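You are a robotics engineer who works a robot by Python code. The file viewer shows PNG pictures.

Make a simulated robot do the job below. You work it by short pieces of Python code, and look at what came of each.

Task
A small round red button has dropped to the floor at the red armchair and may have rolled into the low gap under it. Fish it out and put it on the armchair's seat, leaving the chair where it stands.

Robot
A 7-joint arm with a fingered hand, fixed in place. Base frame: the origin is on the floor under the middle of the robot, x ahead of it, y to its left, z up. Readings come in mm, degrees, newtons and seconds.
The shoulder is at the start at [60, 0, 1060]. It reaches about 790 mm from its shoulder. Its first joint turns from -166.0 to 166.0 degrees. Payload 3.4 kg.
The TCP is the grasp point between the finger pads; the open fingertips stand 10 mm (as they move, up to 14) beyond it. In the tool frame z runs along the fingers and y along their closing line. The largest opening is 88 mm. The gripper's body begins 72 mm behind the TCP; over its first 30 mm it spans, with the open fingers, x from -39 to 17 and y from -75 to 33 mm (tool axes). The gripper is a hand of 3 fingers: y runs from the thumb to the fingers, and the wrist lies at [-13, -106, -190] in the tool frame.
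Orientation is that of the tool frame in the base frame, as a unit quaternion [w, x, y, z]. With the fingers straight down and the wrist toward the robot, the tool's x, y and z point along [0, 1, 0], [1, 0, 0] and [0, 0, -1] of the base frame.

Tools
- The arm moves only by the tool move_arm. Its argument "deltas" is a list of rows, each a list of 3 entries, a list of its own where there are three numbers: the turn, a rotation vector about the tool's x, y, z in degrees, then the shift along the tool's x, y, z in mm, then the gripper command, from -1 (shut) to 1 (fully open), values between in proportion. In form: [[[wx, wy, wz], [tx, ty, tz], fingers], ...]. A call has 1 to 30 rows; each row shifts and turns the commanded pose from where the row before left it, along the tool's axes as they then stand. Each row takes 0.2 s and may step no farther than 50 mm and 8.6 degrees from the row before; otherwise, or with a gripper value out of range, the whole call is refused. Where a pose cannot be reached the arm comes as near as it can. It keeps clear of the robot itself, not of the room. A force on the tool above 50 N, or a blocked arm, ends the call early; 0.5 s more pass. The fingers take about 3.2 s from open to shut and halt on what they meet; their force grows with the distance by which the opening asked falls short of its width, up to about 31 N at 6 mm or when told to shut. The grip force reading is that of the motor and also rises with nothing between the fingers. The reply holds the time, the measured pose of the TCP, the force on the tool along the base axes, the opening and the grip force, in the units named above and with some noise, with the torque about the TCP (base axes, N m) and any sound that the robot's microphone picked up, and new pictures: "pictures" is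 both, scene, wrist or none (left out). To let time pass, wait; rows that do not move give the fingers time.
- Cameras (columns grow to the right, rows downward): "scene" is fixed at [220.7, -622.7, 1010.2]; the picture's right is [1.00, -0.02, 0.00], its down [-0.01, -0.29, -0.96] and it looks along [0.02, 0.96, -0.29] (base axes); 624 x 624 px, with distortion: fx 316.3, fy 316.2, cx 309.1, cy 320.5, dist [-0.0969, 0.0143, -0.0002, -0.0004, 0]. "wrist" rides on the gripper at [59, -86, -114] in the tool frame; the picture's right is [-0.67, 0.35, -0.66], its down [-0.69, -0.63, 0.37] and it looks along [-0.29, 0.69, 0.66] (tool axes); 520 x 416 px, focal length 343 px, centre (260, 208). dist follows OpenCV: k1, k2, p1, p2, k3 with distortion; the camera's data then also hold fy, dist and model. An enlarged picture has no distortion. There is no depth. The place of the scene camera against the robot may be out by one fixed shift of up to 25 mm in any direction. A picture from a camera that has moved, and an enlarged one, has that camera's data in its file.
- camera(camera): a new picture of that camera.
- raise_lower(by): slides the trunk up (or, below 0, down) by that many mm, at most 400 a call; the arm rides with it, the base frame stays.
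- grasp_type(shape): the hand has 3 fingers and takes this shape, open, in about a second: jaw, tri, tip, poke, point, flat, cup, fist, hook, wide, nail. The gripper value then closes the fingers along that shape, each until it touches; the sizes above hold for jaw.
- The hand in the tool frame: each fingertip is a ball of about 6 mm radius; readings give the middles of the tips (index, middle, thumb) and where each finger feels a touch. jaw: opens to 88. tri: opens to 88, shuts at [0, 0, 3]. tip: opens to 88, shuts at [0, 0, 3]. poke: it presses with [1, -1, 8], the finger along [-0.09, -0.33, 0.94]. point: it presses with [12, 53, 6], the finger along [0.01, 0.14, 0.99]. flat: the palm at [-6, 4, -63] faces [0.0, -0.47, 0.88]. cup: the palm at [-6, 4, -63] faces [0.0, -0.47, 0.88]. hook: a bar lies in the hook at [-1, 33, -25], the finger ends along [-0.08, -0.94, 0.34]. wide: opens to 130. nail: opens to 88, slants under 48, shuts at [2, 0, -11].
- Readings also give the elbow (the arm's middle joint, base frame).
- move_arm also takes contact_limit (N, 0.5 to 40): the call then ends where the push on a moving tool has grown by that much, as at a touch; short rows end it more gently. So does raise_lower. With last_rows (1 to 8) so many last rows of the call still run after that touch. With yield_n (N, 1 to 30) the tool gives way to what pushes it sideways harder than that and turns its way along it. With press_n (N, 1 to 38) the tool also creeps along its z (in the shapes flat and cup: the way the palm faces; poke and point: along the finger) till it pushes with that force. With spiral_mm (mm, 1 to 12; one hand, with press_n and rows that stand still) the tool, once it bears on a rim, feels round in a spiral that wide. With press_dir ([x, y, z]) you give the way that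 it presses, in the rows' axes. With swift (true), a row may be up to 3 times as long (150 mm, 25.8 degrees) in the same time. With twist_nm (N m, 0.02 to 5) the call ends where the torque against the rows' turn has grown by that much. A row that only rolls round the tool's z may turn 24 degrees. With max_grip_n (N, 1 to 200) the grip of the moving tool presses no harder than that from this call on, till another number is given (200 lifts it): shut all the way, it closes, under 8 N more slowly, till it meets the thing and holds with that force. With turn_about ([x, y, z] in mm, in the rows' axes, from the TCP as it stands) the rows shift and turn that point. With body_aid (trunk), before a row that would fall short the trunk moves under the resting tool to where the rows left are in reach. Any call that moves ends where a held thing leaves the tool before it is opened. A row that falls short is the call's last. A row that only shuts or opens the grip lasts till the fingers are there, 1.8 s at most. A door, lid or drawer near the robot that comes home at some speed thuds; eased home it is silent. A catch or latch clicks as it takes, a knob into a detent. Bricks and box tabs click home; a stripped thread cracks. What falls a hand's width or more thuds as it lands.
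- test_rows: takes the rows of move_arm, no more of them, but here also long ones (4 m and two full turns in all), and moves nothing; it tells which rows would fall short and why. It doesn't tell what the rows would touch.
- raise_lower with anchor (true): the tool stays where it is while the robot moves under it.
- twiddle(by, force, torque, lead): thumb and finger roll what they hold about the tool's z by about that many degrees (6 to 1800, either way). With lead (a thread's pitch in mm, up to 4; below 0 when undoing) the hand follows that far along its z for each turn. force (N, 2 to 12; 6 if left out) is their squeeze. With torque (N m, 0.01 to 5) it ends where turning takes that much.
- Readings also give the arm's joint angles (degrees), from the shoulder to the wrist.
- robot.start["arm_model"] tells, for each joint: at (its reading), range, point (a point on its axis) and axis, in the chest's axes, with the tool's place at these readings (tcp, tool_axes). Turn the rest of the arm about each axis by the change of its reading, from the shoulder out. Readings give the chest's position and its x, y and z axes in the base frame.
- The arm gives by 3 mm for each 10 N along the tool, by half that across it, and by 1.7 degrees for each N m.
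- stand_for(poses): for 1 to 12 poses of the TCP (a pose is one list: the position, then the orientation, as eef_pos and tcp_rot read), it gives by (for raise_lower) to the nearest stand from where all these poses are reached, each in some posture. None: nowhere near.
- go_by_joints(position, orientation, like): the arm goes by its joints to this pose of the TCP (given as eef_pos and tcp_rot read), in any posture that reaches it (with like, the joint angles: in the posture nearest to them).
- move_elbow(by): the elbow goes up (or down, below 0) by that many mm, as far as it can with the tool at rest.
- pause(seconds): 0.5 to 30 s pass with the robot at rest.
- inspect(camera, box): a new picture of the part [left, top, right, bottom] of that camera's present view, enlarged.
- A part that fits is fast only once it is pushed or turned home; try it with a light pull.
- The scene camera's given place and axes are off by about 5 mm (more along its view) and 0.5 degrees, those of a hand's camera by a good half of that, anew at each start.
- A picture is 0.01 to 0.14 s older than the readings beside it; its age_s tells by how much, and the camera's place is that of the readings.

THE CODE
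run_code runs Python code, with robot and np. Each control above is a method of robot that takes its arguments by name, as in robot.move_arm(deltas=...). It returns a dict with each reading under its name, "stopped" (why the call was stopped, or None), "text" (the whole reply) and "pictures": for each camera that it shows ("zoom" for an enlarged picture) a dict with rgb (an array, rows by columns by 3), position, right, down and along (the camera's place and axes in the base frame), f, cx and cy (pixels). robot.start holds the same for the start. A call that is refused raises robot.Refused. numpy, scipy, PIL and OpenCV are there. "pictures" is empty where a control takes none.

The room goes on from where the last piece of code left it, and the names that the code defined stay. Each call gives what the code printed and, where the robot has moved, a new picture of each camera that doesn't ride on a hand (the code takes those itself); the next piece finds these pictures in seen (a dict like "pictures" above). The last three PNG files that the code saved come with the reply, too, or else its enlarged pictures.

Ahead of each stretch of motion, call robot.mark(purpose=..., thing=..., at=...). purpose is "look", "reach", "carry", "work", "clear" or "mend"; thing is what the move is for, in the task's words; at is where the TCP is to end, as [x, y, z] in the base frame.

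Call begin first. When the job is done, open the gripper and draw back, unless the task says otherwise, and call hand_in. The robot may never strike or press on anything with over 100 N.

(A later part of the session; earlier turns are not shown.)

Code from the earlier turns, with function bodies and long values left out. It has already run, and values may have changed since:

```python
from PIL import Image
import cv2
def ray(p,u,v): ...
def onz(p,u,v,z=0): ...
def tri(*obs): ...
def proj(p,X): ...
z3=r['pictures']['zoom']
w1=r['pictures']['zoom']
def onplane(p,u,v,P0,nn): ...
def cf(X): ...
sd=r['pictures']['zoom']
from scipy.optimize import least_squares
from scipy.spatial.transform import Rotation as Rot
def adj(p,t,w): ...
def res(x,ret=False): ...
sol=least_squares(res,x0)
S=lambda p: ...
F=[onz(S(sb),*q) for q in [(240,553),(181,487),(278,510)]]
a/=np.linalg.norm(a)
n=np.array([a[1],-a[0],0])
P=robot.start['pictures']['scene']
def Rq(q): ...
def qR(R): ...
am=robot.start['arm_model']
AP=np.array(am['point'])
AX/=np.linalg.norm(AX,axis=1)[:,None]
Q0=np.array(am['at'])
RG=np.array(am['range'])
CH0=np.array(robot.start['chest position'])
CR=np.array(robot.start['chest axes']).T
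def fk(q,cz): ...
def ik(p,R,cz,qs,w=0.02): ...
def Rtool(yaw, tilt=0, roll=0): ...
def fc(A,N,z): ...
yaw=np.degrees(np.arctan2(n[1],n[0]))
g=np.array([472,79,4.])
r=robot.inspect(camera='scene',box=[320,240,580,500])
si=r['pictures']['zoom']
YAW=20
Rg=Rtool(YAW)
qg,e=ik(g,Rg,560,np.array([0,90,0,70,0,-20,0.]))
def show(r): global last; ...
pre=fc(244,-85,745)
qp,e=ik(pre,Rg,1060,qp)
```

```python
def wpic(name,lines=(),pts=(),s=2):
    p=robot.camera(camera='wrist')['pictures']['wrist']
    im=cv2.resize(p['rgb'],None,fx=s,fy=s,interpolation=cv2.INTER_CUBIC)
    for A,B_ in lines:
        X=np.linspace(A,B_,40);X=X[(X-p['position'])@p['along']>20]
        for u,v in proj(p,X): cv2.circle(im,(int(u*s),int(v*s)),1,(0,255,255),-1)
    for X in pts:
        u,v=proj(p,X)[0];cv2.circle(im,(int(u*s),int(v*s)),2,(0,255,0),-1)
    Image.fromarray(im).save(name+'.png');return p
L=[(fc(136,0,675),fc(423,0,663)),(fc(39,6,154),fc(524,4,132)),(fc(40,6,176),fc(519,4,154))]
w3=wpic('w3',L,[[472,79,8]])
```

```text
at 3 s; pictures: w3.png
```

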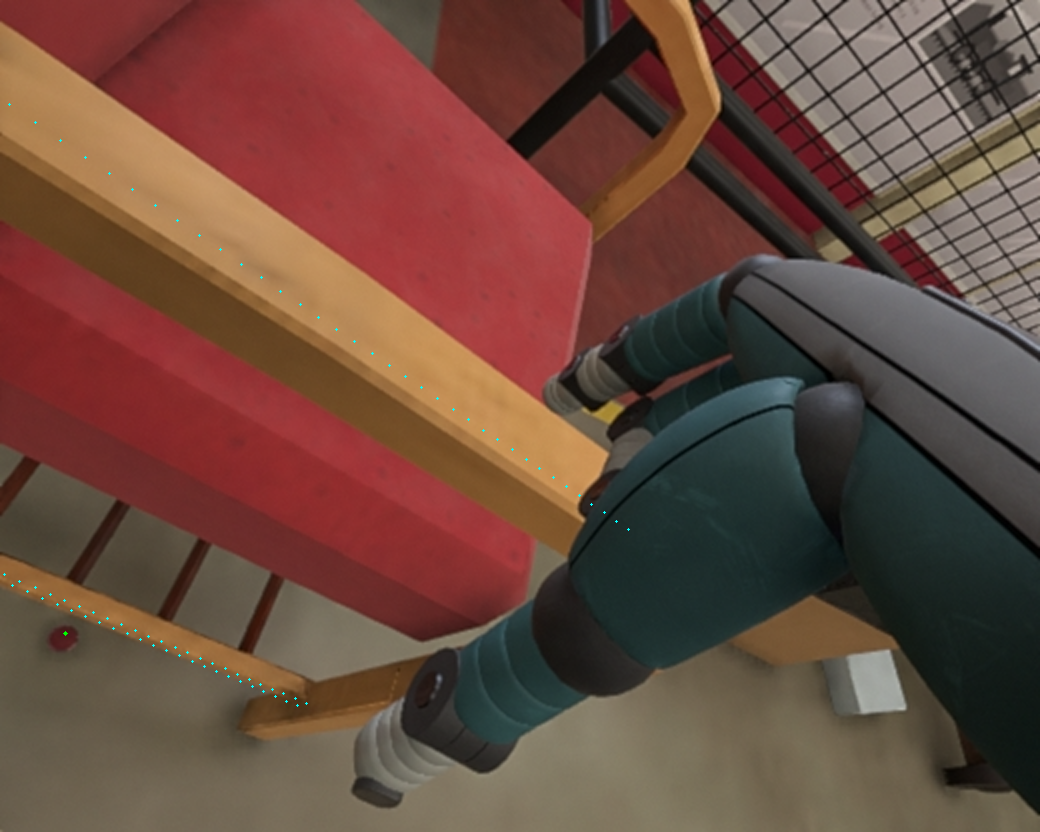

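```python
show(robot.raise_lower(by=-400))
if last['stopped'] is None:
    w4=wpic('w4',L,[[472,79,8]])
    show(robot.raise_lower(by=-115))
    w5=wpic('w5',L,[[472,79,8]])
```

```text
{'stopped': None, 'clock': 8.8, 'eef_pos': [387.3, 28.6, 345.6], 'tcp_rot': [0.0, 0.573, 0.819, 0.0], 'ft_force': [-0.4, -0.3, 0.5], 'opening': 88.0, 'gripper_force': 0.1, 'fingertips': [[-0.2, 49.1, 2.3], [-8.2, -2.6, -38.4], [0.0, -49.9, 1.0]], 'joint angles': [6.3, 37.8, 1.0, 139.9, -26.4, -34.6, 0.9], 'chest position': [0.7, 0.5, 659.6]} cf [244.9 -84.1 345.6] elbow cf [ 277.9 -230.7  844.5]
{'stopped': None, 'clock': 10.8, 'eef_pos': [385.9, 28.1, 230.7], 'tcp_rot': [0.0, 0.573, 0.819, 0.0], 'ft_force': [-0.2, -0.4, 0.1], 'opening': 88.0, 'gripper_force': 0.0, 'fingertips': [[-0.2, 49.1, 2.3], [-8.2, -2.6, -38.4], [0.0, -49.9, 1.0]], 'joint angles': [6.3, 37.7, 1.0, 140.1, -26.3, -34.7, 0.8], 'chest position': [-0.9, 0.1, 545.3]} cf [245.2 -85.5 230.7] elbow cf [ 275.4 -231.5  731.3]
at 11 s; pictures: scene, w4.png, w5.png
```

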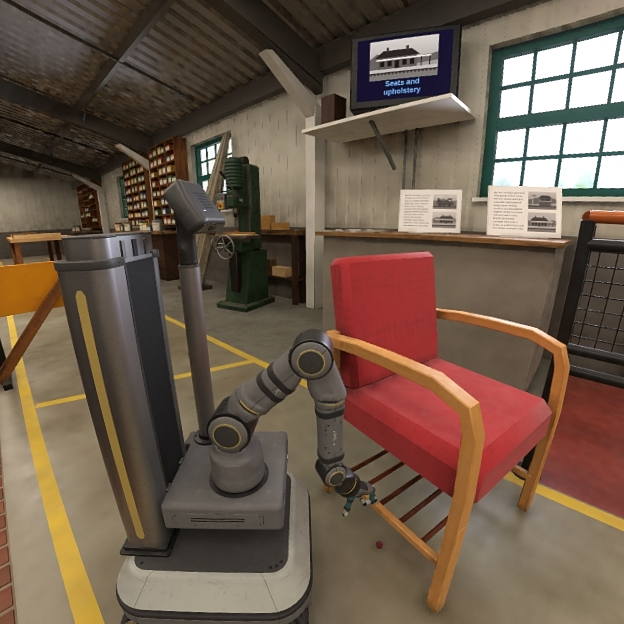

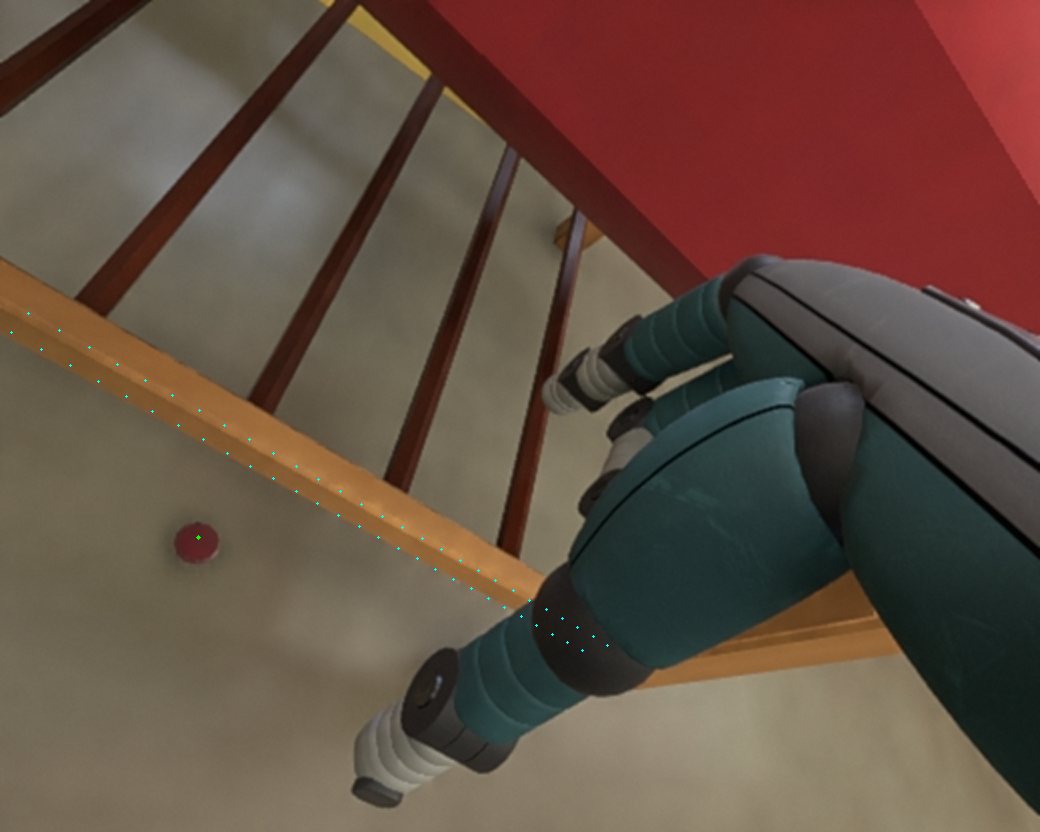

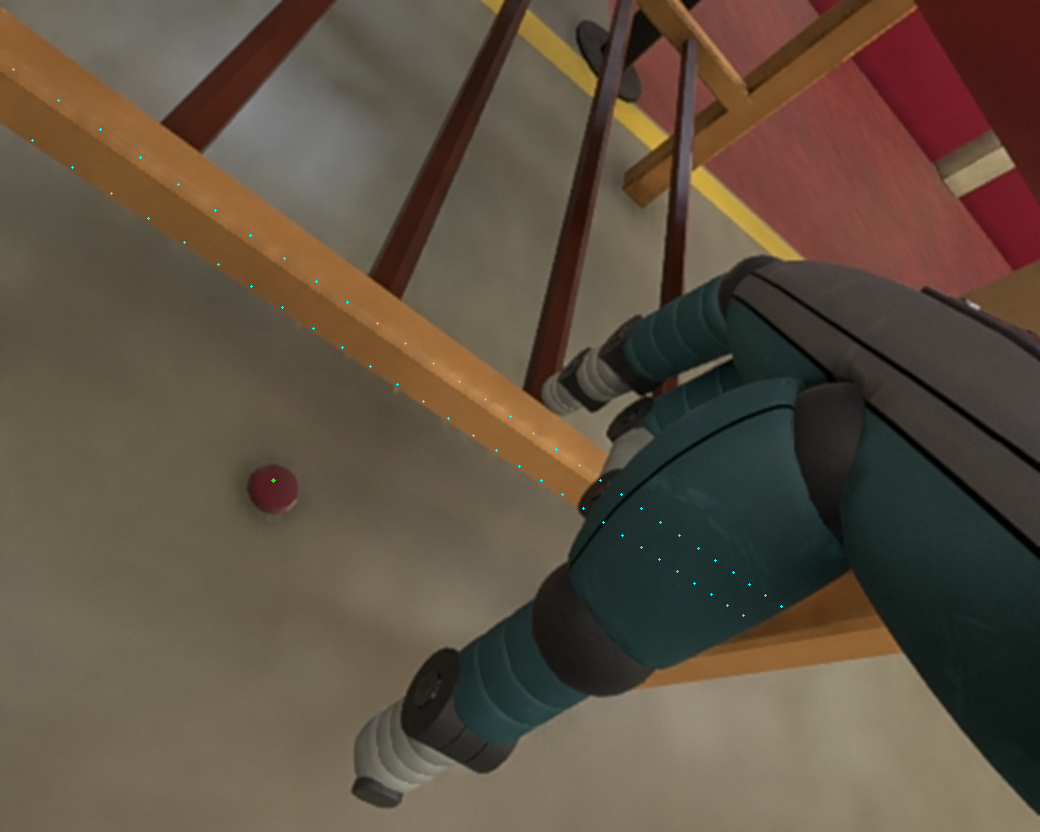

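```python
print(onz(w4,196.5/2,541/2,8),onz(w5,273/2,487/2,8))
cmdP=np.array(last['eef_pos']);cmdR=Rg.copy()
def rows_to(wps,P=None,R=None):
    P=cmdP.copy() if P is None else P;R=cmdR.copy() if R is None else R;rows=[]
    for p,Rn,gv in wps:
        rows.append([np.degrees(Rot.from_matrix(R.T@Rn).as_rotvec()).tolist(),(R.T@(np.array(p)-P)).tolist(),float(gv)]);P=np.array(p,float);R=Rn
    return rows,P,R
def go(wps,**kw):
    global cmdP,cmdR
    rows,P_,R_=rows_to(wps);r=robot.move_arm(deltas=rows,**kw);show(r)
    if r['stopped'] or 'press_n' in kw: cmdP=np.array(r['eef_pos']);cmdR=Rq(r['tcp_rot'])
    else: cmdP,cmdR=P_,R_
    return r
gv=lambda o:o/44-1
G40=gv(40)
r=go([(fc(244,N,z),Rg,G40) for N,z in [(-84,212),(-83,187),(-81,160),(-78,134),(-73,110),(-65,88),(-55,69),(-43,53),(-31,41),(-20,33),(-13,29)]])
w6=wpic('w6',L,[[472,79,8]])
r=robot.inspect(camera='scene',box=[305,465,405,565]); sj=r['pictures']['zoom']; Image.fromarray(sj['rgb']).save('sj.png')
```

```text
[469.7  77.9   8. ] [469.6  76.2   8. ]
{'stopped': None, 'clock': 13.6, 'eef_pos': [450.6, 65.6, 27.6], 'tcp_rot': [0.0, 0.573, 0.819, 0.0], 'ft_force': [0.7, 1.0, 0.2], 'opening': 41.3, 'gripper_force': 0.0, 'fingertips': [[0.3, 26.0, -9.8], [-8.5, -2.8, -40.0], [-0.2, -26.5, -12.2]], 'joint angles': [-0.2, 86.0, 2.6, 94.1, -16.6, -36.2, -4.0], 'chest position': [-0.8, 0.1, 545.3]} cf [243.9 -10.8  27.6] elbow cf [ 256.  -155.2  529.6]
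["joints allow a turn about the tool's z of: [150.0, -110.0]"]
at 14 s; pictures: scene, w6.png, sj.png
```

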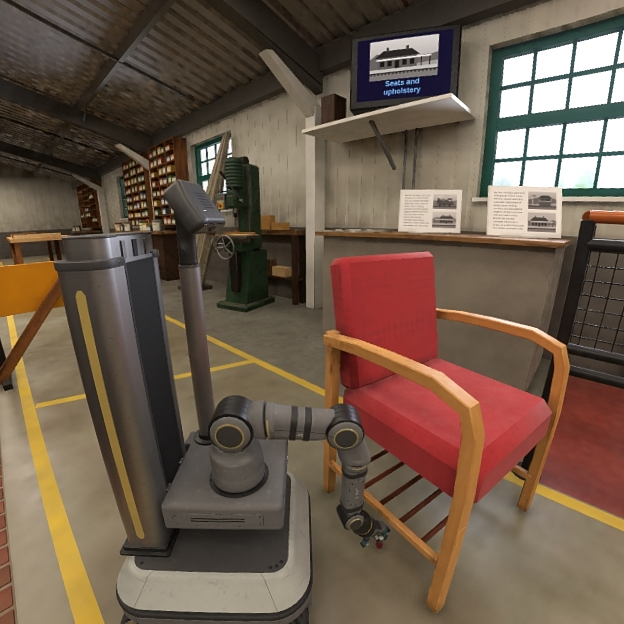

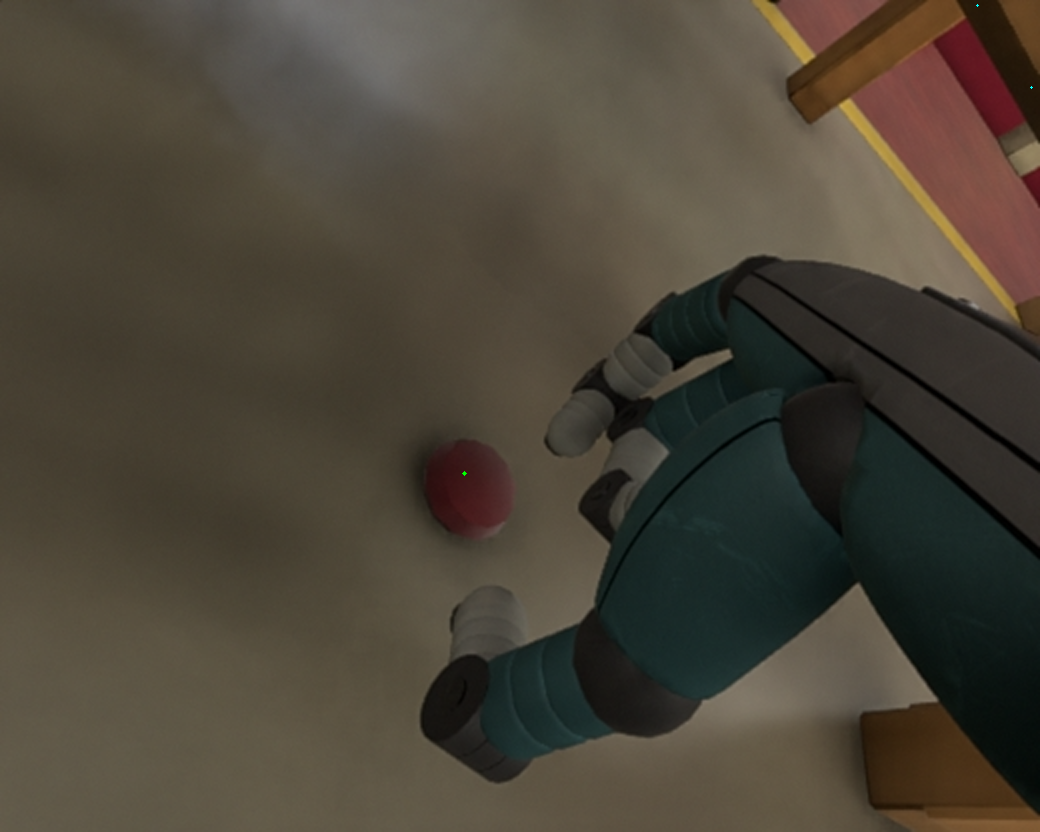

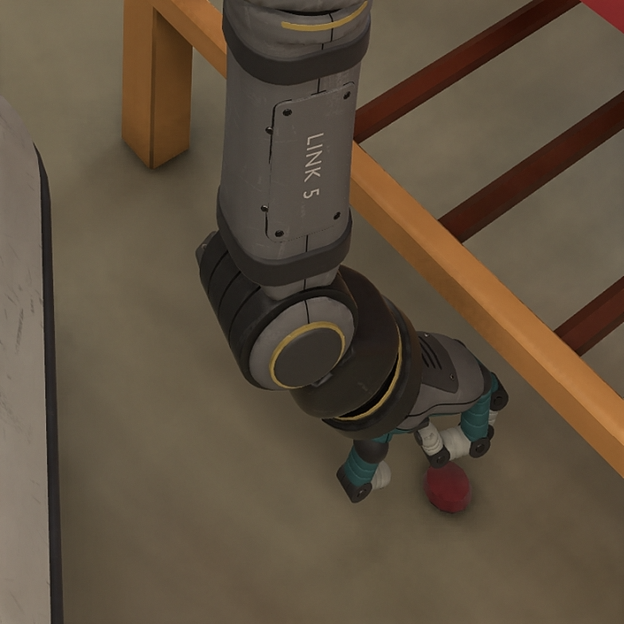

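```python
r=robot.inspect(camera='wrist',box=[170,190,345,330]); w7=r['pictures']['zoom']
pp=np.array(last['eef_pos']);RR=Rq(last['tcp_rot'])
tips=pp+np.array(last['fingertips'])@RR.T
im=cv2.resize(w7['rgb'],None,fx=2,fy=2,interpolation=cv2.INTER_CUBIC);im=np.clip(im*1.6,0,255).astype(np.uint8)
def circ(p,im,C,r_,col,s=2):
    th=np.linspace(0,2*np.pi,40)
    for u,v in proj(p,np.array(C)+r_*np.c_[np.cos(th),np.sin(th),0*th]): cv2.circle(im,(int(u*s),int(v*s)),1,col,-1)
x=w7['rgb'].astype(float);m=(x[...,0]>1.45*x[...,1])&(x[...,0]>40);m[:,260:]=0
vs,us=np.nonzero(m);c=onz(w7,us.mean(),vs.mean(),4);print(c,cf(c),onz(w7,us.mean(),vs.mean(),6))
circ(w7,im,[c[0],c[1],1],13.5,(0,255,0));circ(w7,im,[c[0],c[1],8],11.8,(0,255,255))
for t in tips:
    u,v=proj(w7,t)[0];cv2.circle(im,(int(u*2),int(v*2)),int(2*6*w7['f']/((t-w7['position'])@w7['along'])),(255,255,0),1)
Image.fromarray(im).save('w7.png')
print(tri((w7,us.mean(),vs.mean()),(w5,273/2,489/2),(w4,196.5/2,542/2),(S(z3),299,287)))
```

```text
[474.1  74.7   4. ] [239.6  14.1   4. ] [472.3  74.9   6. ]
(array([470.6,  75.9,   7. ]), [np.float64(1.1), np.float64(1.0), np.float64(1.7), np.float64(1.0)])
at 14 s; pictures: w7.png
```

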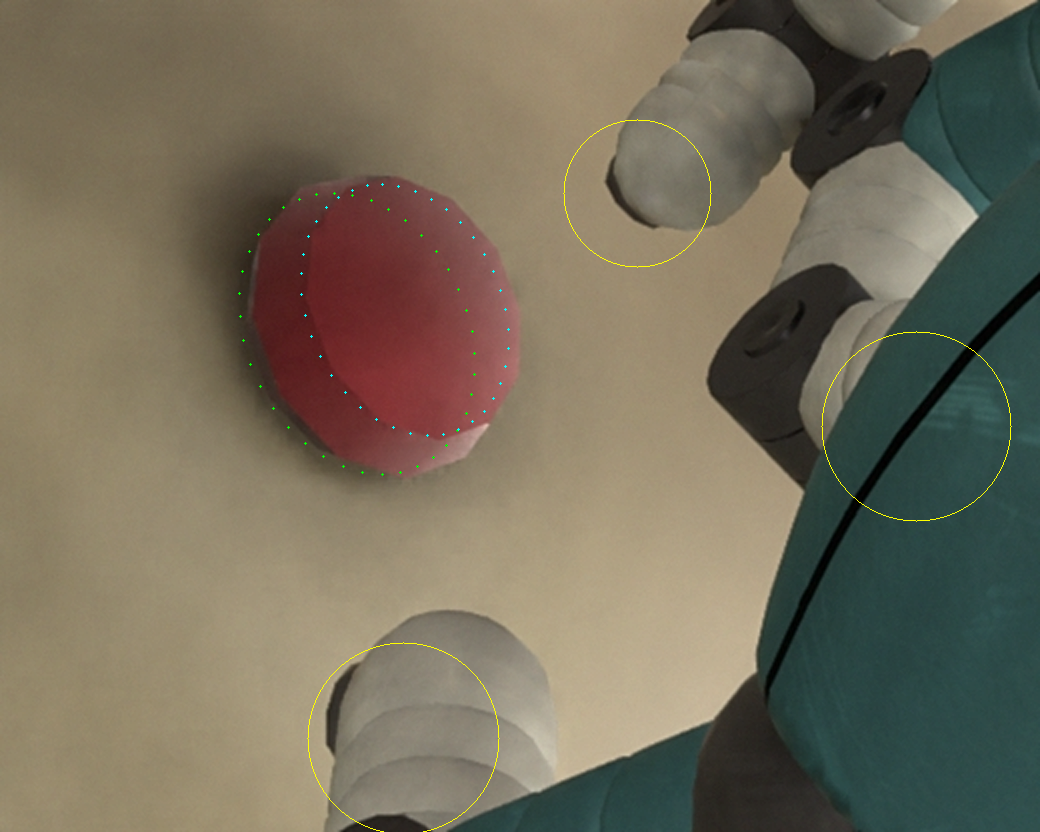

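```python
def wadj(p,x):
    M=np.c_[p['right'],p['down'],p['along']];q=dict(p);q['position']=p['position']+M@x[:3];M2=M@Rot.from_rotvec(np.radians(x[3:6])).as_matrix()
    q['right'],q['down'],q['along']=M2.T;return q
ob=[(w7,us.mean(),vs.mean(),.5),(w5,273/2,489/2,1),(w4,196.5/2,542/2,1.3),(w3,63.5/2,638/2,2.2),(w1,55.5,255,3)]
def rs(x):
    out=list(x[:3]/2.2)+list(x[3:6]/.25);X=np.r_[x[6:8],x[8]];out.append((x[8]-4.2)/1)
    for p,u,v,sg_ in ob:
        o,d=ray(wadj(p,x),u,v);e=X-o;out+=list((e-d*(e@d))/sg_)
    for t,(u,v) in ((tips[0],(688/2,160/2)),(tips[2],(452/2,705/2))):
        o,d=ray(wadj(w7,x),u,v);e=t-o;out+=list((e-d*(e@d))/1.0)
    return np.array(out)
s2=least_squares(rs,np.r_[np.zeros(6),472,76,4]);print(np.round(s2.x,2).tolist(),s2.cost,s2.fun)
WX=s2.x[:6];btn=s2.x[6:9];print(cf(btn))
# scene cross-check
im=cv2.resize(sj['rgb'],None,fx=2,fy=2,interpolation=cv2.INTER_CUBIC)
r=robot.inspect(camera='scene',box=[352,518,394,560]); sk=r['pictures']['zoom'];im=np.clip(sk['rgb']*1.6,0,255).astype(np.uint8)
for t in list(tips)+[btn]:
    u,v=proj(S(sk),t)[0];cv2.circle(im,(int(u),int(v)),int(6*sk['f']/((t-sk['position'])@sk['along'])),(255,255,0),1)
Image.fromarray(im).save('sk.png')
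```

```text
[-3.56, 2.3, 1.36, -0.06, 0.1, -0.02, 468.03, 74.8, 4.59] 3.789132672521394 [-1.6  1.   0.6 -0.2  0.4 -0.1  0.4 -0.4  0.2 -0.4  0.5  0.4  0.3  0.2
 -1.2  0.   0.3  0.   0.1 -0.1  0.3 -0.  -0.5  0.2 -0.6  0.1 -0.2  0.2]
[242.8   8.9   4.6]
at 14 s; pictures: sk.png
```

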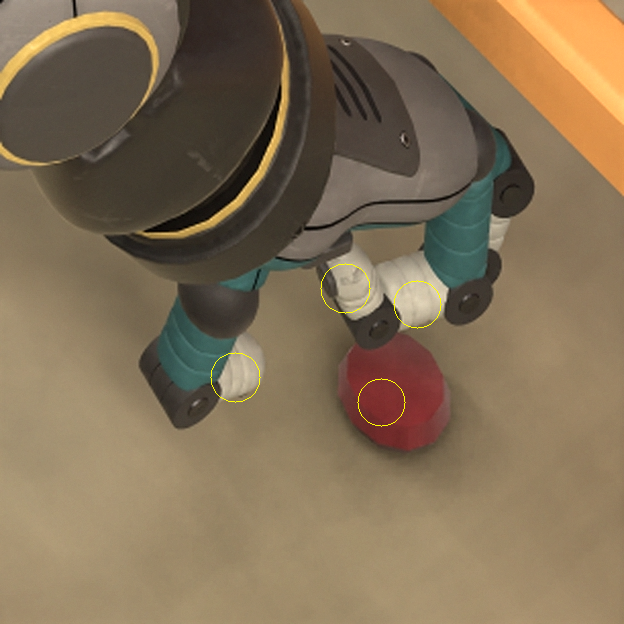

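```python
cmdP=np.array(last['eef_pos'])
tg=np.array([468.6,74.7])
robot.mark(purpose='reach',thing='red button',at=[468.6,74.7,1])
r=go([([458,69.5,21],Rg,G40),([464.5,72.7,14],Rg,G40),([468,74.4,7],Rg,G40),([*tg,1],Rg,G40)],contact_limit=5)
def wz(name,box=[170,190,345,330]):
    p=robot.inspect(camera='wrist',box=box)['pictures']['zoom']
    im=cv2.resize(p['rgb'],None,fx=2,fy=2,interpolation=cv2.INTER_CUBIC);im=np.clip(im*1.5,0,255).astype(np.uint8)
    return p,im
w8,im=wz('w8');pp=np.array(last['eef_pos'])
circ(wadj(w8,WX),im,[pp[0],pp[1],1],13.5,(0,255,0));circ(wadj(w8,WX),im,[pp[0],pp[1],8],11.8,(0,255,255))
Image.fromarray(im).save('w8.png')
def sz(name,box,k=1.5):
    p=robot.inspect(camera='scene',box=box)['pictures']['zoom'];Image.fromarray(np.clip(p['rgb']*k,0,255).astype(np.uint8)).save(name+'.png');return p
sl=sz('sl',[345,505,405,565])
```

```text
{'stopped': None, 'clock': 15.4, 'eef_pos': [469.1, 74.2, 1.8], 'tcp_rot': [-0.001, 0.573, 0.819, -0.001], 'ft_force': [0.8, 0.0, -1.2], 'opening': 41.3, 'gripper_force': 0.1, 'fingertips': [[0.3, 26.0, -9.8], [-8.5, -2.8, -40.0], [-0.2, -26.5, -12.2]], 'joint angles': [-1.0, 92.6, 3.3, 83.4, -16.7, -32.2, -3.2], 'chest position': [-0.8, 0.1, 545.3]} cf [241.8   9.5   1.8] elbow cf [ 262.7 -153.7  498.9]
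["joints allow a turn about the tool's z of: [120.0, -80.0]"]
at 15 s; pictures: scene, w8.png, sl.png
```

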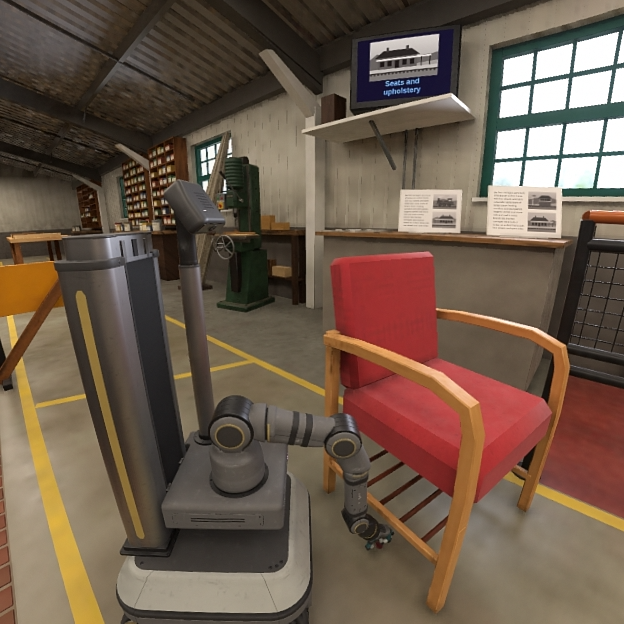

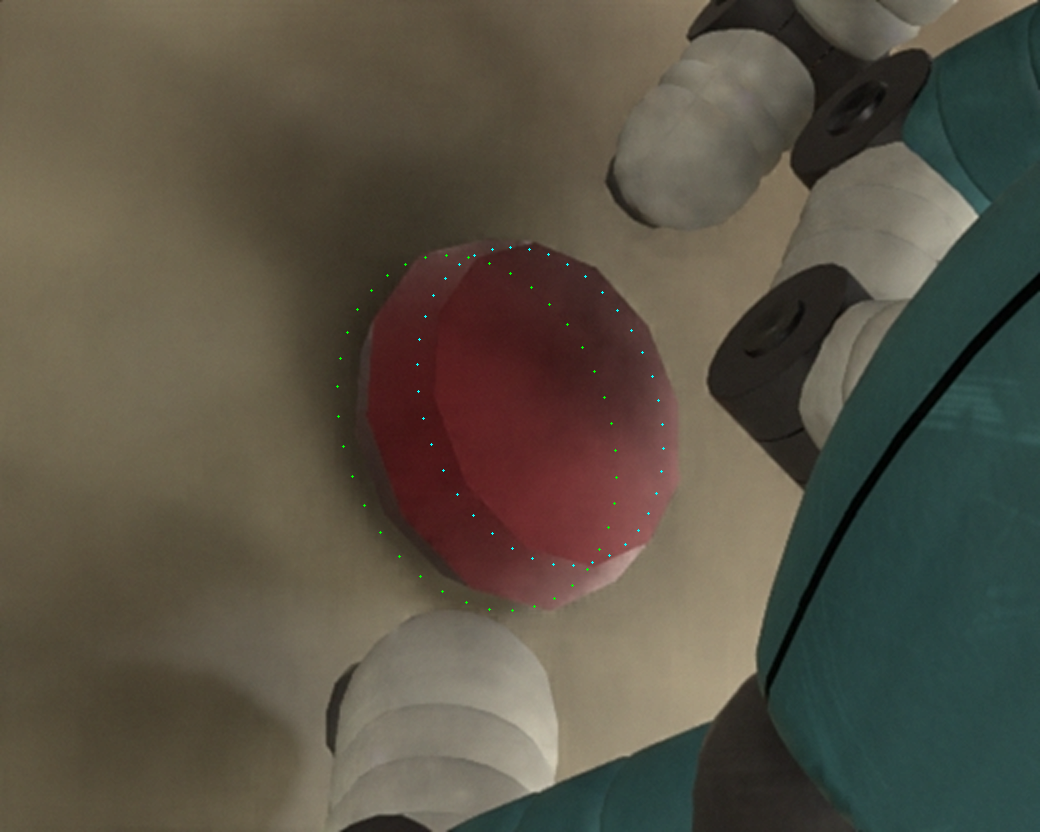

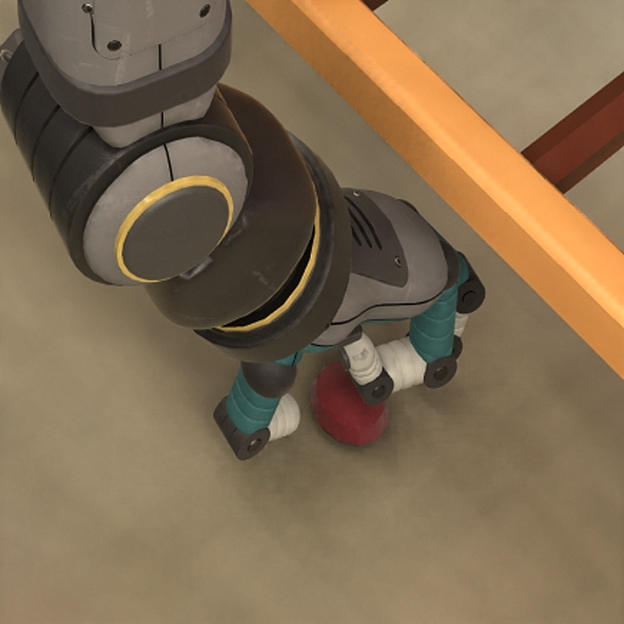

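```python
Z=[[0,0,0],[0,0,0]]
r=robot.move_arm(deltas=[[[0,0,0],[0,0.4,2],G40]]+[Z+[G40]]*3,press_n=3);show(r)
if r['eef_pos'][2]>-9:
    r=robot.move_arm(deltas=[Z+[-1]]*3,press_n=3,max_grip_n=5);show(r)
w9,im=wz('w9');Image.fromarray(im).save('w9.png')
sl=sz('sl',[345,505,405,565])
```

```text
{'stopped': None, 'clock': 16.6, 'eef_pos': [468.6, 74.3, -4.5], 'tcp_rot': [0.0, 0.573, 0.819, 0.0], 'ft_force': [1.0, -0.2, 0.6], 'opening': 41.3, 'gripper_force': 0.0, 'fingertips': [[0.3, 26.0, -9.8], [-8.5, -2.8, -40.0], [-0.2, -26.5, -12.2]], 'joint angles': [-1.0, 93.9, 3.4, 81.9, -16.9, -32.0, -3.1], 'chest position': [-0.8, 0.1, 545.3]} cf [242.1   9.1  -4.5] elbow cf [ 260.3 -156.1  496. ]
['mean force: [-0.01, -0.24, 0.21]', 'touch: [[2.6, 23.2, -4.2], -, -]', "joints allow a turn about the tool's z of: [110.0, -80.0]"]
{'stopped': None, 'clock': 18.9, 'eef_pos': [468.9, 74.3, -4.6], 'tcp_rot': [0.0, 0.573, 0.819, 0.0], 'ft_force': [-0.8, -0.5, 2.9], 'opening': 19.0, 'gripper_force': 5.0, 'fingertips': [[2.0, 15.3, -9.2], [-8.2, -1.9, -48.3], [2.8, -18.2, -11.0]], 'joint angles': [-1.0, 94.0, 3.4, 81.8, -16.9, -31.9, -3.1], 'chest position': [-0.9, 0.1, 545.3]} cf [242.    9.4  -4.6] elbow cf [ 260.3 -156.1  496. ]
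['mean force: [-0.8, -0.11, 3.62]', 'touch: [[3.2, 10.7, -8.7], -, [0.8, -13.9, -9.8]]', "joints allow a turn about the tool's z of: [110.0, -80.0]"]
at 19 s; pictures: scene, w9.png, sl.png
```

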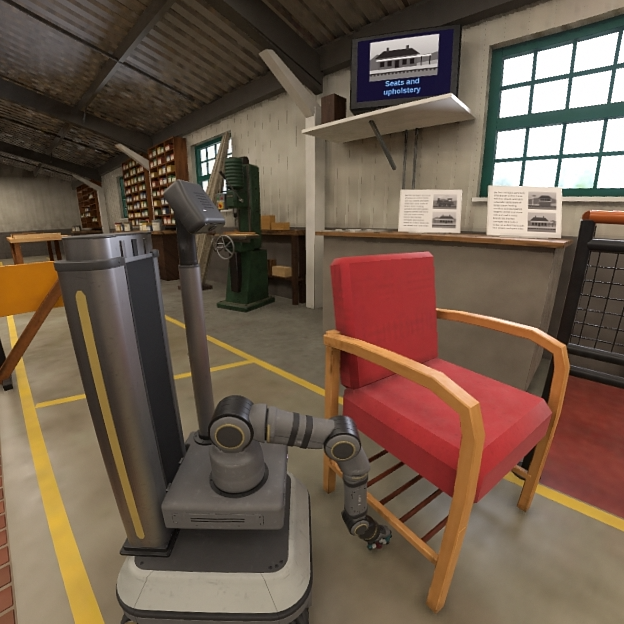

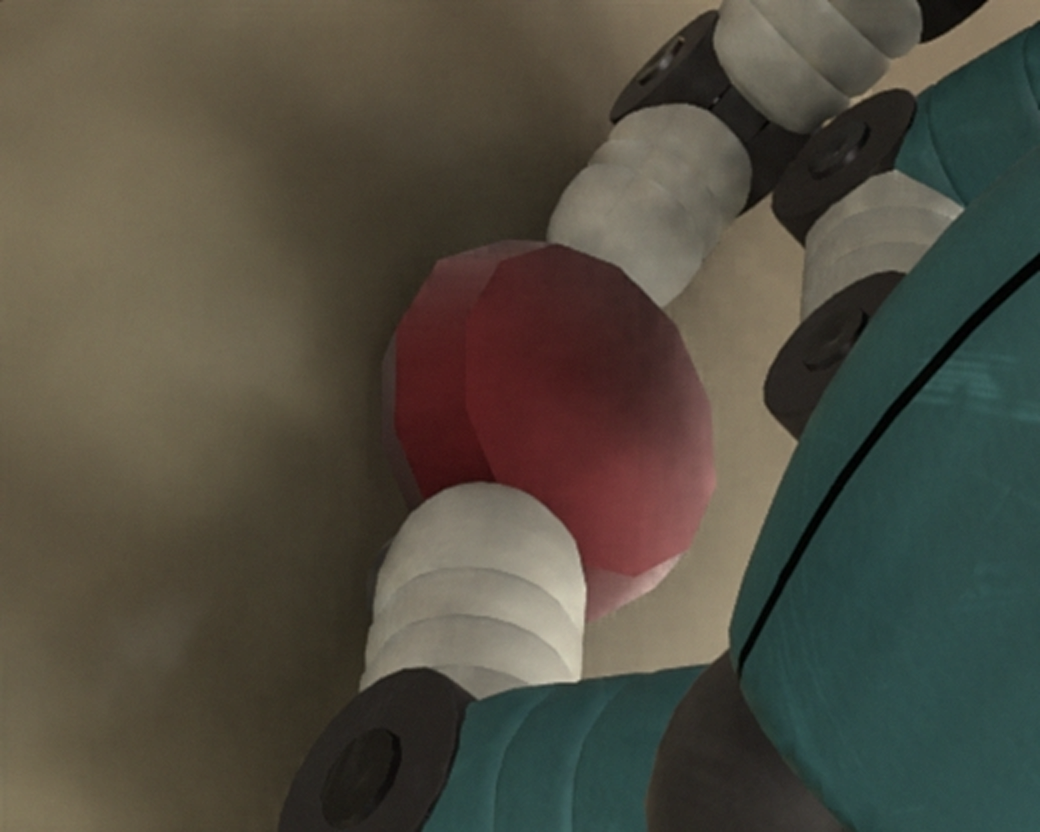

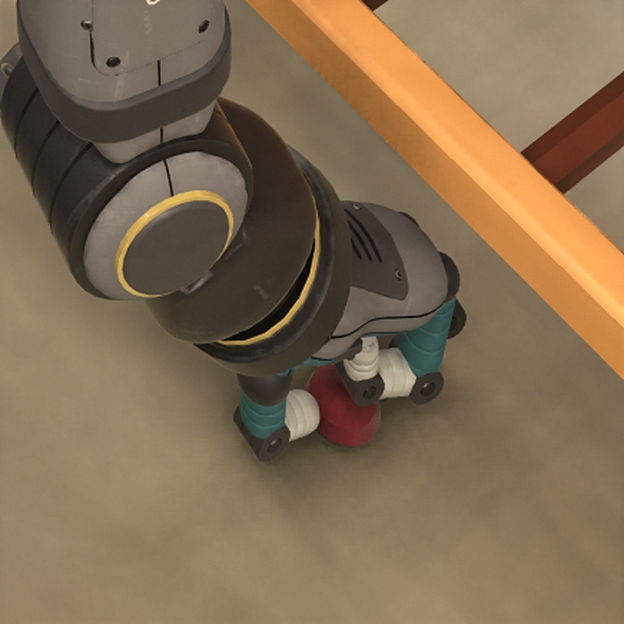

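```python
def boxd(X,lo,hi):
    C=np.c_[(X-F[0])@a,(X-F[0])@n,X[:,2]];return np.linalg.norm(np.maximum(0,np.maximum(lo-C,C-np.array(hi))),axis=1)
OBS={'armrest':([20,-10,630],[570,36,680]),'back':([460,35,470],[620,550,895]),'seat':([0,30,350],[520,560,470]),'rail':([30,2,140],[530,30,175])}
def body(q,cz):
    Ps,As,pp,RR=fk(q,cz);W=Ps[5];out=[]
    out+=[(x,52,'upper') for x in np.linspace(Ps[1],Ps[3],8)]
    out+=[(Ps[3]+As[3]*s,58,'elbow') for s in(-25,25)]
    out+=[(W-As[4]*s,43,'fore') for s in np.linspace(0,300,21)]
    out+=[(W+As[5]*s,42,'wrist') for s in(-22,22)]
    out+=[(W+As[6]*s,43,'flange') for s in(30,55,80)]
    out+=[(pp+RR@v,r_,'hand') for v,r_ in(([65,-95,-122],25),([-10,-15,-85],35),([0,20,-60],28),([0,25,-25],25),([0,-35,-30],25))]
    return out
def clear(q,cz,skip=()):
    b=body(q,cz);X=np.array([x[0] for x in b]);r_=np.array([x[1] for x in b]);best=(1e9,)
    for k,(lo,hi) in OBS.items():
        if k in skip: continue
        d=boxd(X,np.array(lo),hi)-r_;i=d.argmin()
        if d[i]<best[0]:best=(round(float(d[i])),k,b[i][2])
    return best
for A,N in ((260,160),(260,190)):
  for yw in (20,-10,-40):
    for tl in (0,-10,-20):
      for cz in (750,820,880):
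        q,e=ik(fc(A,N,476),Rtool(yw,tl),cz,np.array([-15,80,0,50,0,20,0.]))
        if e<1: print(A,N,yw,tl,cz,q,clear(q,cz,('seat',)))
```

```text
260 160 20 0 750 [-11.1  52.1   5.5  88.7  -3.2   2.6  -3.9] (-35, 'armrest', 'fore')
260 160 20 0 820 [-11.6  63.8   4.9  82.5  -4.2  -3.   -3.4] (-34, 'armrest', 'fore')
260 160 20 0 880 [-11.9  75.2   4.7  74.   -5.   -5.8  -3.3] (-33, 'armrest', 'fore')
260 160 20 -10 750 [-13.2  55.7   3.5  77.6  -1.2  19.9  -4.5] (-6, 'armrest', 'fore')
260 160 20 -10 820 [-13.3  66.9   3.5  71.7  -1.8  14.6  -4.4] (-3, 'armrest', 'fore')
260 160 20 -10 880 [-13.5  78.1   3.5  62.9  -2.1  12.2  -4.7] (-2, 'armrest', 'fore')
260 160 20 -20 750 [-14.8  62.4   2.   62.6  -0.7  38.1  -4.1] (17, 'armrest', 'fore')
260 160 20 -20 820 [-14.9  73.4   2.   56.1  -0.8  33.5  -4.2] (22, 'armrest', 'fore')
260 160 20 -20 880 [-15.1  85.6   1.9  44.9  -0.7  32.6  -4.5] (23, 'armrest', 'fore')
260 160 -10 0 750 [-46.3  59.  -33.   86.5  13.9  11.   31.9] (-24, 'armrest', 'fore')
260 160 -10 0 820 [-44.9  70.8 -31.7  80.3  19.7   6.5  31.3] (-22, 'armrest', 'fore')
260 160 -10 0 880 [-43.9  82.3 -32.   71.5  23.1   4.7  33.1] (-21, 'armrest', 'fore')
260 160 -10 -10 750 [-34.1  58.2 -21.   76.9   5.3  24.3  31.8] (1, 'armrest', 'fore')
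260 160 -10 -10 820 [-33.7  69.5 -21.1  71.    8.7  19.4  32. ] (4, 'armrest', 'fore')
260 160 -10 -10 880 [-32.7  80.7 -21.3  62.1  10.1  17.4  33.8] (6, 'armrest', 'fore')
260 160 -10 -20 750 [-24.7  62.3 -11.7  63.9   2.8  39.5  28.6] (19, 'armrest', 'fore')
260 160 -10 -20 820 [-24.3  73.3 -11.7  57.5   3.9  35.   29.4] (24, 'armrest', 'fore')
260 160 -10 -20 880 [-23.2  85.2 -11.3  46.7   3.6  33.9  30.9] (25, 'armrest', 'fore')
260 160 -40 0 750 [-53.7  69.7 -43.5  72.8   7.   35.7  73.2] (-8, 'armrest', 'fore')
260 160 -40 0 820 [-51.6  80.9 -42.5  65.7   9.3  32.9  77.2] (-3, 'armrest', 'fore')
260 160 -40 0 880 [-48.1  91.5 -41.2  55.1   7.7  32.9  83.1] (-1, 'armrest', 'fore')
260 160 -40 -10 750 [-42.2  65.5 -31.8  67.7   5.2  40.6  66.6] (11, 'armrest', 'fore')
260 160 -40 -10 820 [-40.8  76.6 -31.4  61.2   7.4  36.9  69.2] (16, 'armrest', 'fore')
260 160 -40 -10 880 [-38.   87.7 -30.2  50.6   6.4  36.2  73.3] (18, 'armrest', 'fore')
260 160 -40 -20 750 [-31.2  65.6 -21.1  60.1   5.4  48.1  60.2] (22, 'armrest', 'fore')
260 160 -40 -20 820 [-30.1  76.6 -20.6  53.3   6.4  44.1  62. ] (28, 'armrest', 'fore')
260 160 -40 -20 880 [-27.5  88.8 -19.   41.1   4.8  43.8  64.9] (28, 'armrest', 'fore')
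260 190 20 0 750 [-13.2  57.    4.4  78.7  -2.1   7.5  -3.6] (-18, 'armrest', 'fore')
260 190 20 0 820 [-13.4  68.6   4.2  72.1  -2.9   2.6  -3.5] (-15, 'armrest', 'fore')
260 190 20 0 880 [-13.6  80.2   4.4  62.4  -3.5   0.6  -3.6] (-13, 'armrest', 'fore')
260 190 20 -10 750 [-14.9  61.9   2.7  65.6  -0.9  25.6  -3.7] (9, 'armrest', 'fore')
260 190 20 -10 820 [-15.   73.1   2.7  58.8  -1.1  21.2  -3.9] (13, 'armrest', 'fore')
260 190 20 -10 880 [-15.2  85.3   2.7  47.7  -1.1  20.2  -4.3] (14, 'armrest', 'fore')
260 190 20 -20 750 [-16.1  71.3   1.5  45.8  -0.5  46.   -3.3] (21, 'armrest', 'fore')
260 190 20 -20 820 [-16.3  84.    1.4  35.5  -0.4  43.5  -3.6] (26, 'armrest', 'fore')
260 190 -10 0 750 [-43.5  63.5 -31.7  75.9  10.   16.4  36.4] (-9, 'armrest', 'fore')
260 190 -10 0 820 [-42.7  75.4 -32.1  69.1  14.4  12.6  37.6] (-5, 'armrest', 'fore')
260 190 -10 0 880 [-41.4  87.2 -33.3  59.   15.8  11.7  41.6] (-4, 'armrest', 'fore')
260 190 -10 -10 750 [-31.7  64.  -19.1  64.6   2.9  30.4  34.2] (14, 'armrest', 'fore')
260 190 -10 -10 820 [-31.1  75.4 -19.6  57.6   4.8  26.3  35.7] (19, 'armrest', 'fore')
260 190 -10 -10 880 [-29.4  87.5 -19.5  46.2   4.1  25.7  38.8] (20, 'armrest', 'fore')
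260 190 -10 -20 750 [-23.1  70.7 -10.1  47.5   1.1  47.3  30.3] (23, 'armrest', 'fore')
260 190 -10 -20 820 [-22.2  83.   -9.7  37.9   0.9  44.7  31.7] (28, 'armrest', 'fore')
260 190 -40 0 750 [-47.2  73.5 -38.8  59.3   1.4  42.2  76.4] (2, 'armrest', 'fore')
260 190 -40 0 820 [-44.4  84.8 -37.7  50.4   1.4  40.4  81.3] (8, 'armrest', 'fore')
260 190 -40 0 880 [-38.4  97.1 -34.   34.2  -4.5  43.3  87.6] (8, 'armrest', 'fore')
260 190 -40 -10 750 [-36.9  71.6 -27.6  52.7   1.2  47.9  69.1] (17, 'armrest', 'fore')
260 190 -40 -10 820 [-34.7  83.2 -26.7  43.7   1.   45.5  72.6] (23, 'armrest', 'fore')
260 190 -40 -10 880 [-28.6  99.3 -21.6  21.9  -5.9  50.3  77.2] (17, 'armrest', 'fore')
260 190 -40 -20 750 [-27.1  74.5 -17.3  41.6   1.8  56.9  62.6] (22, 'armrest', 'fore')
260 190 -40 -20 820 [-24.8  88.  -15.3  28.9  -0.   55.9  65.2] (25, 'armrest', 'fore')
at 19 s; pictures: none, as the robot has not moved
```

```python
Rp=Rtool(-20,-14);place=fc(255,190,476)
robot.mark(purpose='carry',thing='red button',at=place.round().tolist())
A0,N0,Z0=cf(np.array(last['eef_pos']));cmdP=np.array(last['eef_pos']);cmdR=Rg.copy()
r=go([(fc(A0,N,z),Rg,-1) for N,z in [(N0,Z0+8),(N0-1,Z0+15),(N0-8,18),(-12,27),(-28,40),(-44,60)]])
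w10,im=wz('w10');Image.fromarray(im).save('w10.png')
qn=np.array(last['joint angles'])
for N1,z1_ in ((-65,310),(-65,330)):
  q1,e=ik(fc(A0,N1,z1_),Rg,545,qn);print(q1,e)
  for z2_ in (640,690):
    q2,e=ik(fc(255,190,z2_),Rp,945,np.array([-20,75,-8,55,0,30,35.]));print(q2,e)
    print([ (cf(fk(q1+(q2-q1)*s,945)[2])[1:].round().tolist(),clear(q1+(q2-q1)*s,945)[0]) for s in np.linspace(0,1,11)])
```

```text
{'stopped': None, 'clock': 20.7, 'eef_pos': [424.0, 46.1, 59.7], 'tcp_rot': [0.0, 0.573, 0.819, 0.001], 'ft_force': [0.9, 0.3, -0.4], 'opening': 18.2, 'gripper_force': 5.1, 'fingertips': [[2.0, 15.3, -9.2], [-8.2, -1.9, -48.3], [2.8, -18.2, -11.0]], 'joint angles': [2.3, 78.9, 1.3, 106.3, -18.5, -41.5, -4.6], 'chest position': [-0.9, 0.1, 545.3]} cf [241.  -43.6  59.7] elbow cf [ 247.1 -157.8  562.9]
['touch: [[1.6, 12.0, -7.9], -, [0.8, -13.6, -8.7]]', "joints allow a turn about the tool's z of: [350.0, -320.0]"]
[ 15.3  19.   12.2 142.1 -36.7 -18.2  13.7] 0.024163033717783177
[-27.9  72.  -15.4  53.4  -2.3  38.6  46.8] 0.004029514487959222
[([-65.0, 710.0], 38), ([-37.0, 703.0], 22), ([-10.0, 695.0], 13), ([17.0, 687.0], 5), ([43.0, 679.0], 8), ([69.0, 671.0], 3), ([95.0, 663.0], 17), ([120.0, 657.0], 41), ([145.0, 651.0], 66), ([169.0, 645.0], 91), ([190.0, 640.0], 90)]
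[-28.2  64.7 -15.2  57.2  -2.8  42.   45.5] 0.0036727535575791187
[([-65.0, 710.0], 38), ([-38.0, 706.0], 25), ([-12.0, 701.0], 20), ([14.0, 697.0], 15), ([40.0, 694.0], 20), ([66.0, 691.0], 22), ([92.0, 689.0], 31), ([118.0, 688.0], 51), ([144.0, 688.0], 75), ([168.0, 689.0], 98), ([190.0, 690.0], 90)]
[ 17.8  14.1  14.9 142.7 -46.3 -15.1  24.2] 0.04311532483187676
[-27.9  72.  -15.4  53.4  -2.3  38.6  46.8] 0.004029514487959222
[([-65.0, 730.0], 56), ([-35.0, 725.0], 45), ([-6.0, 718.0], 37), ([21.0, 709.0], 28), ([47.0, 699.0], 28), ([72.0, 689.0], 20), ([97.0, 679.0], 27), ([122.0, 669.0], 46), ([147.0, 659.0], 68), ([170.0, 649.0], 91), ([190.0, 640.0], 90)]
[-28.2  64.7 -15.2  57.2  -2.8  42.   45.5] 0.0036727535575791187
[([-65.0, 730.0], 56), ([-36.0, 728.0], 47), ([-9.0, 724.0], 43), ([17.0, 719.0], 37), ([43.0, 714.0], 39), ([68.0, 709.0], 39), ([94.0, 704.0], 45), ([119.0, 700.0], 59), ([144.0, 696.0], 79), ([168.0, 693.0], 100), ([190.0, 690.0], 90)]
at 21 s; pictures: scene, w10.png
```

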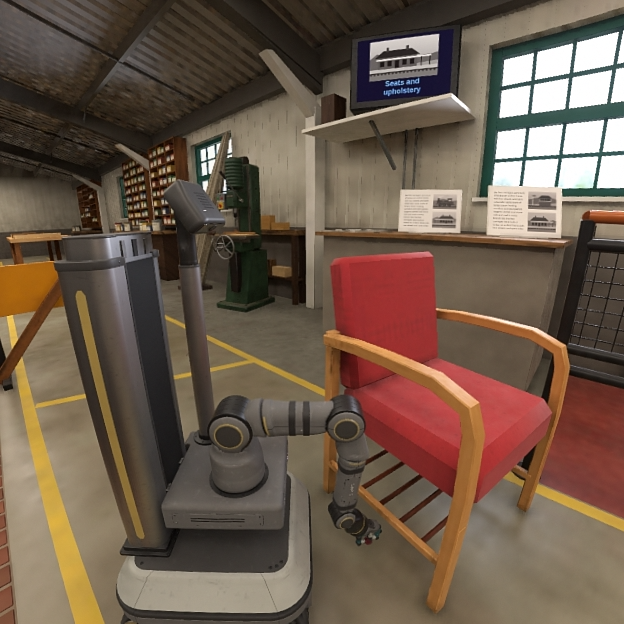

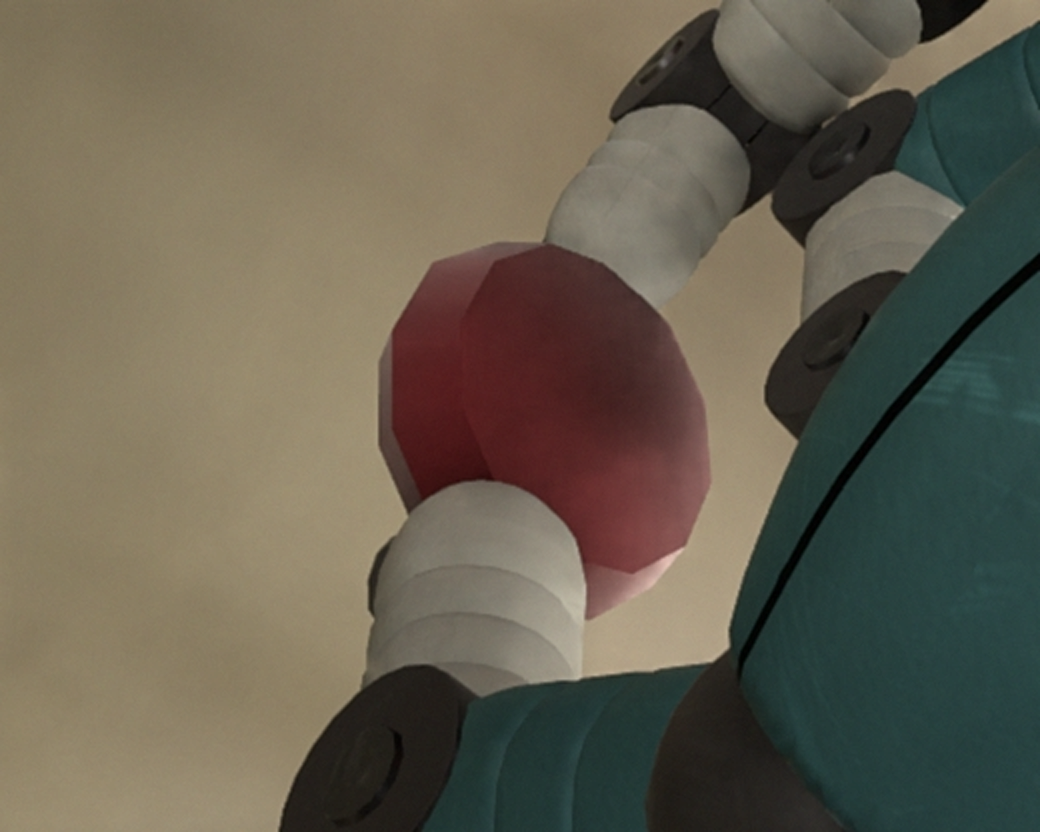

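```python
path=[(241,-56,82,20),(238,-66,110,18),(233,-72,145,15),(226,-75,185,11),(219,-75,225,7),(212,-75,263,3),(206,-75,296,0),(202,-75,320,-2),(200,-75,333,-3)]
wps=[(fc(A,N,z),Rtool(y),-1) for A,N,z,y in path]
t=robot.test_rows(deltas=rows_to(wps)[0]);print(t['text'])
q=qn
for p_,R_,_ in wps:
    q,e=ik(p_,R_,545,q);print(q,round(e,1),clear(q,545))
```

```text
every row is in reach
fingertips at the last pose, as now bent (base frame): [[434.0, -5.0, 343.0], [416.0, -14.0, 381.0], [401.0, -3.0, 344.0]]
[  3.1  74.    0.8 112.5 -19.2 -42.8  -4.7] 0.0 (10, 'rail', 'hand')
[  3.8  67.7   0.5 119.2 -18.2 -43.4  -4.3] 0.0 (19, 'rail', 'hand')
[  4.3  59.7   0.5 126.  -16.5 -42.2  -3.3] 0.0 (25, 'rail', 'hand')
[  4.5  50.    0.6 132.1 -13.9 -38.9  -1.5] 0.0 (39, 'rail', 'hand')
[  4.4  40.    0.7 136.7 -11.1 -33.6   0.3] 0.0 (68, 'rail', 'hand')
[  3.8  30.3   0.5 139.9  -7.9 -27.2   1.8] 0.0 (63, 'seat', 'hand')
[  3.1  22.   -0.  141.6  -5.4 -20.6   2.6] 0.0 (60, 'seat', 'hand')
[  2.1  16.2  -1.  142.2  -3.1 -15.4   2.4] 0.0 (59, 'seat', 'hand')
[  1.1  13.1  -1.9 142.4  -1.5 -12.5   1.8] 0.0 (59, 'seat', 'hand')
at 21 s; pictures: scene
```

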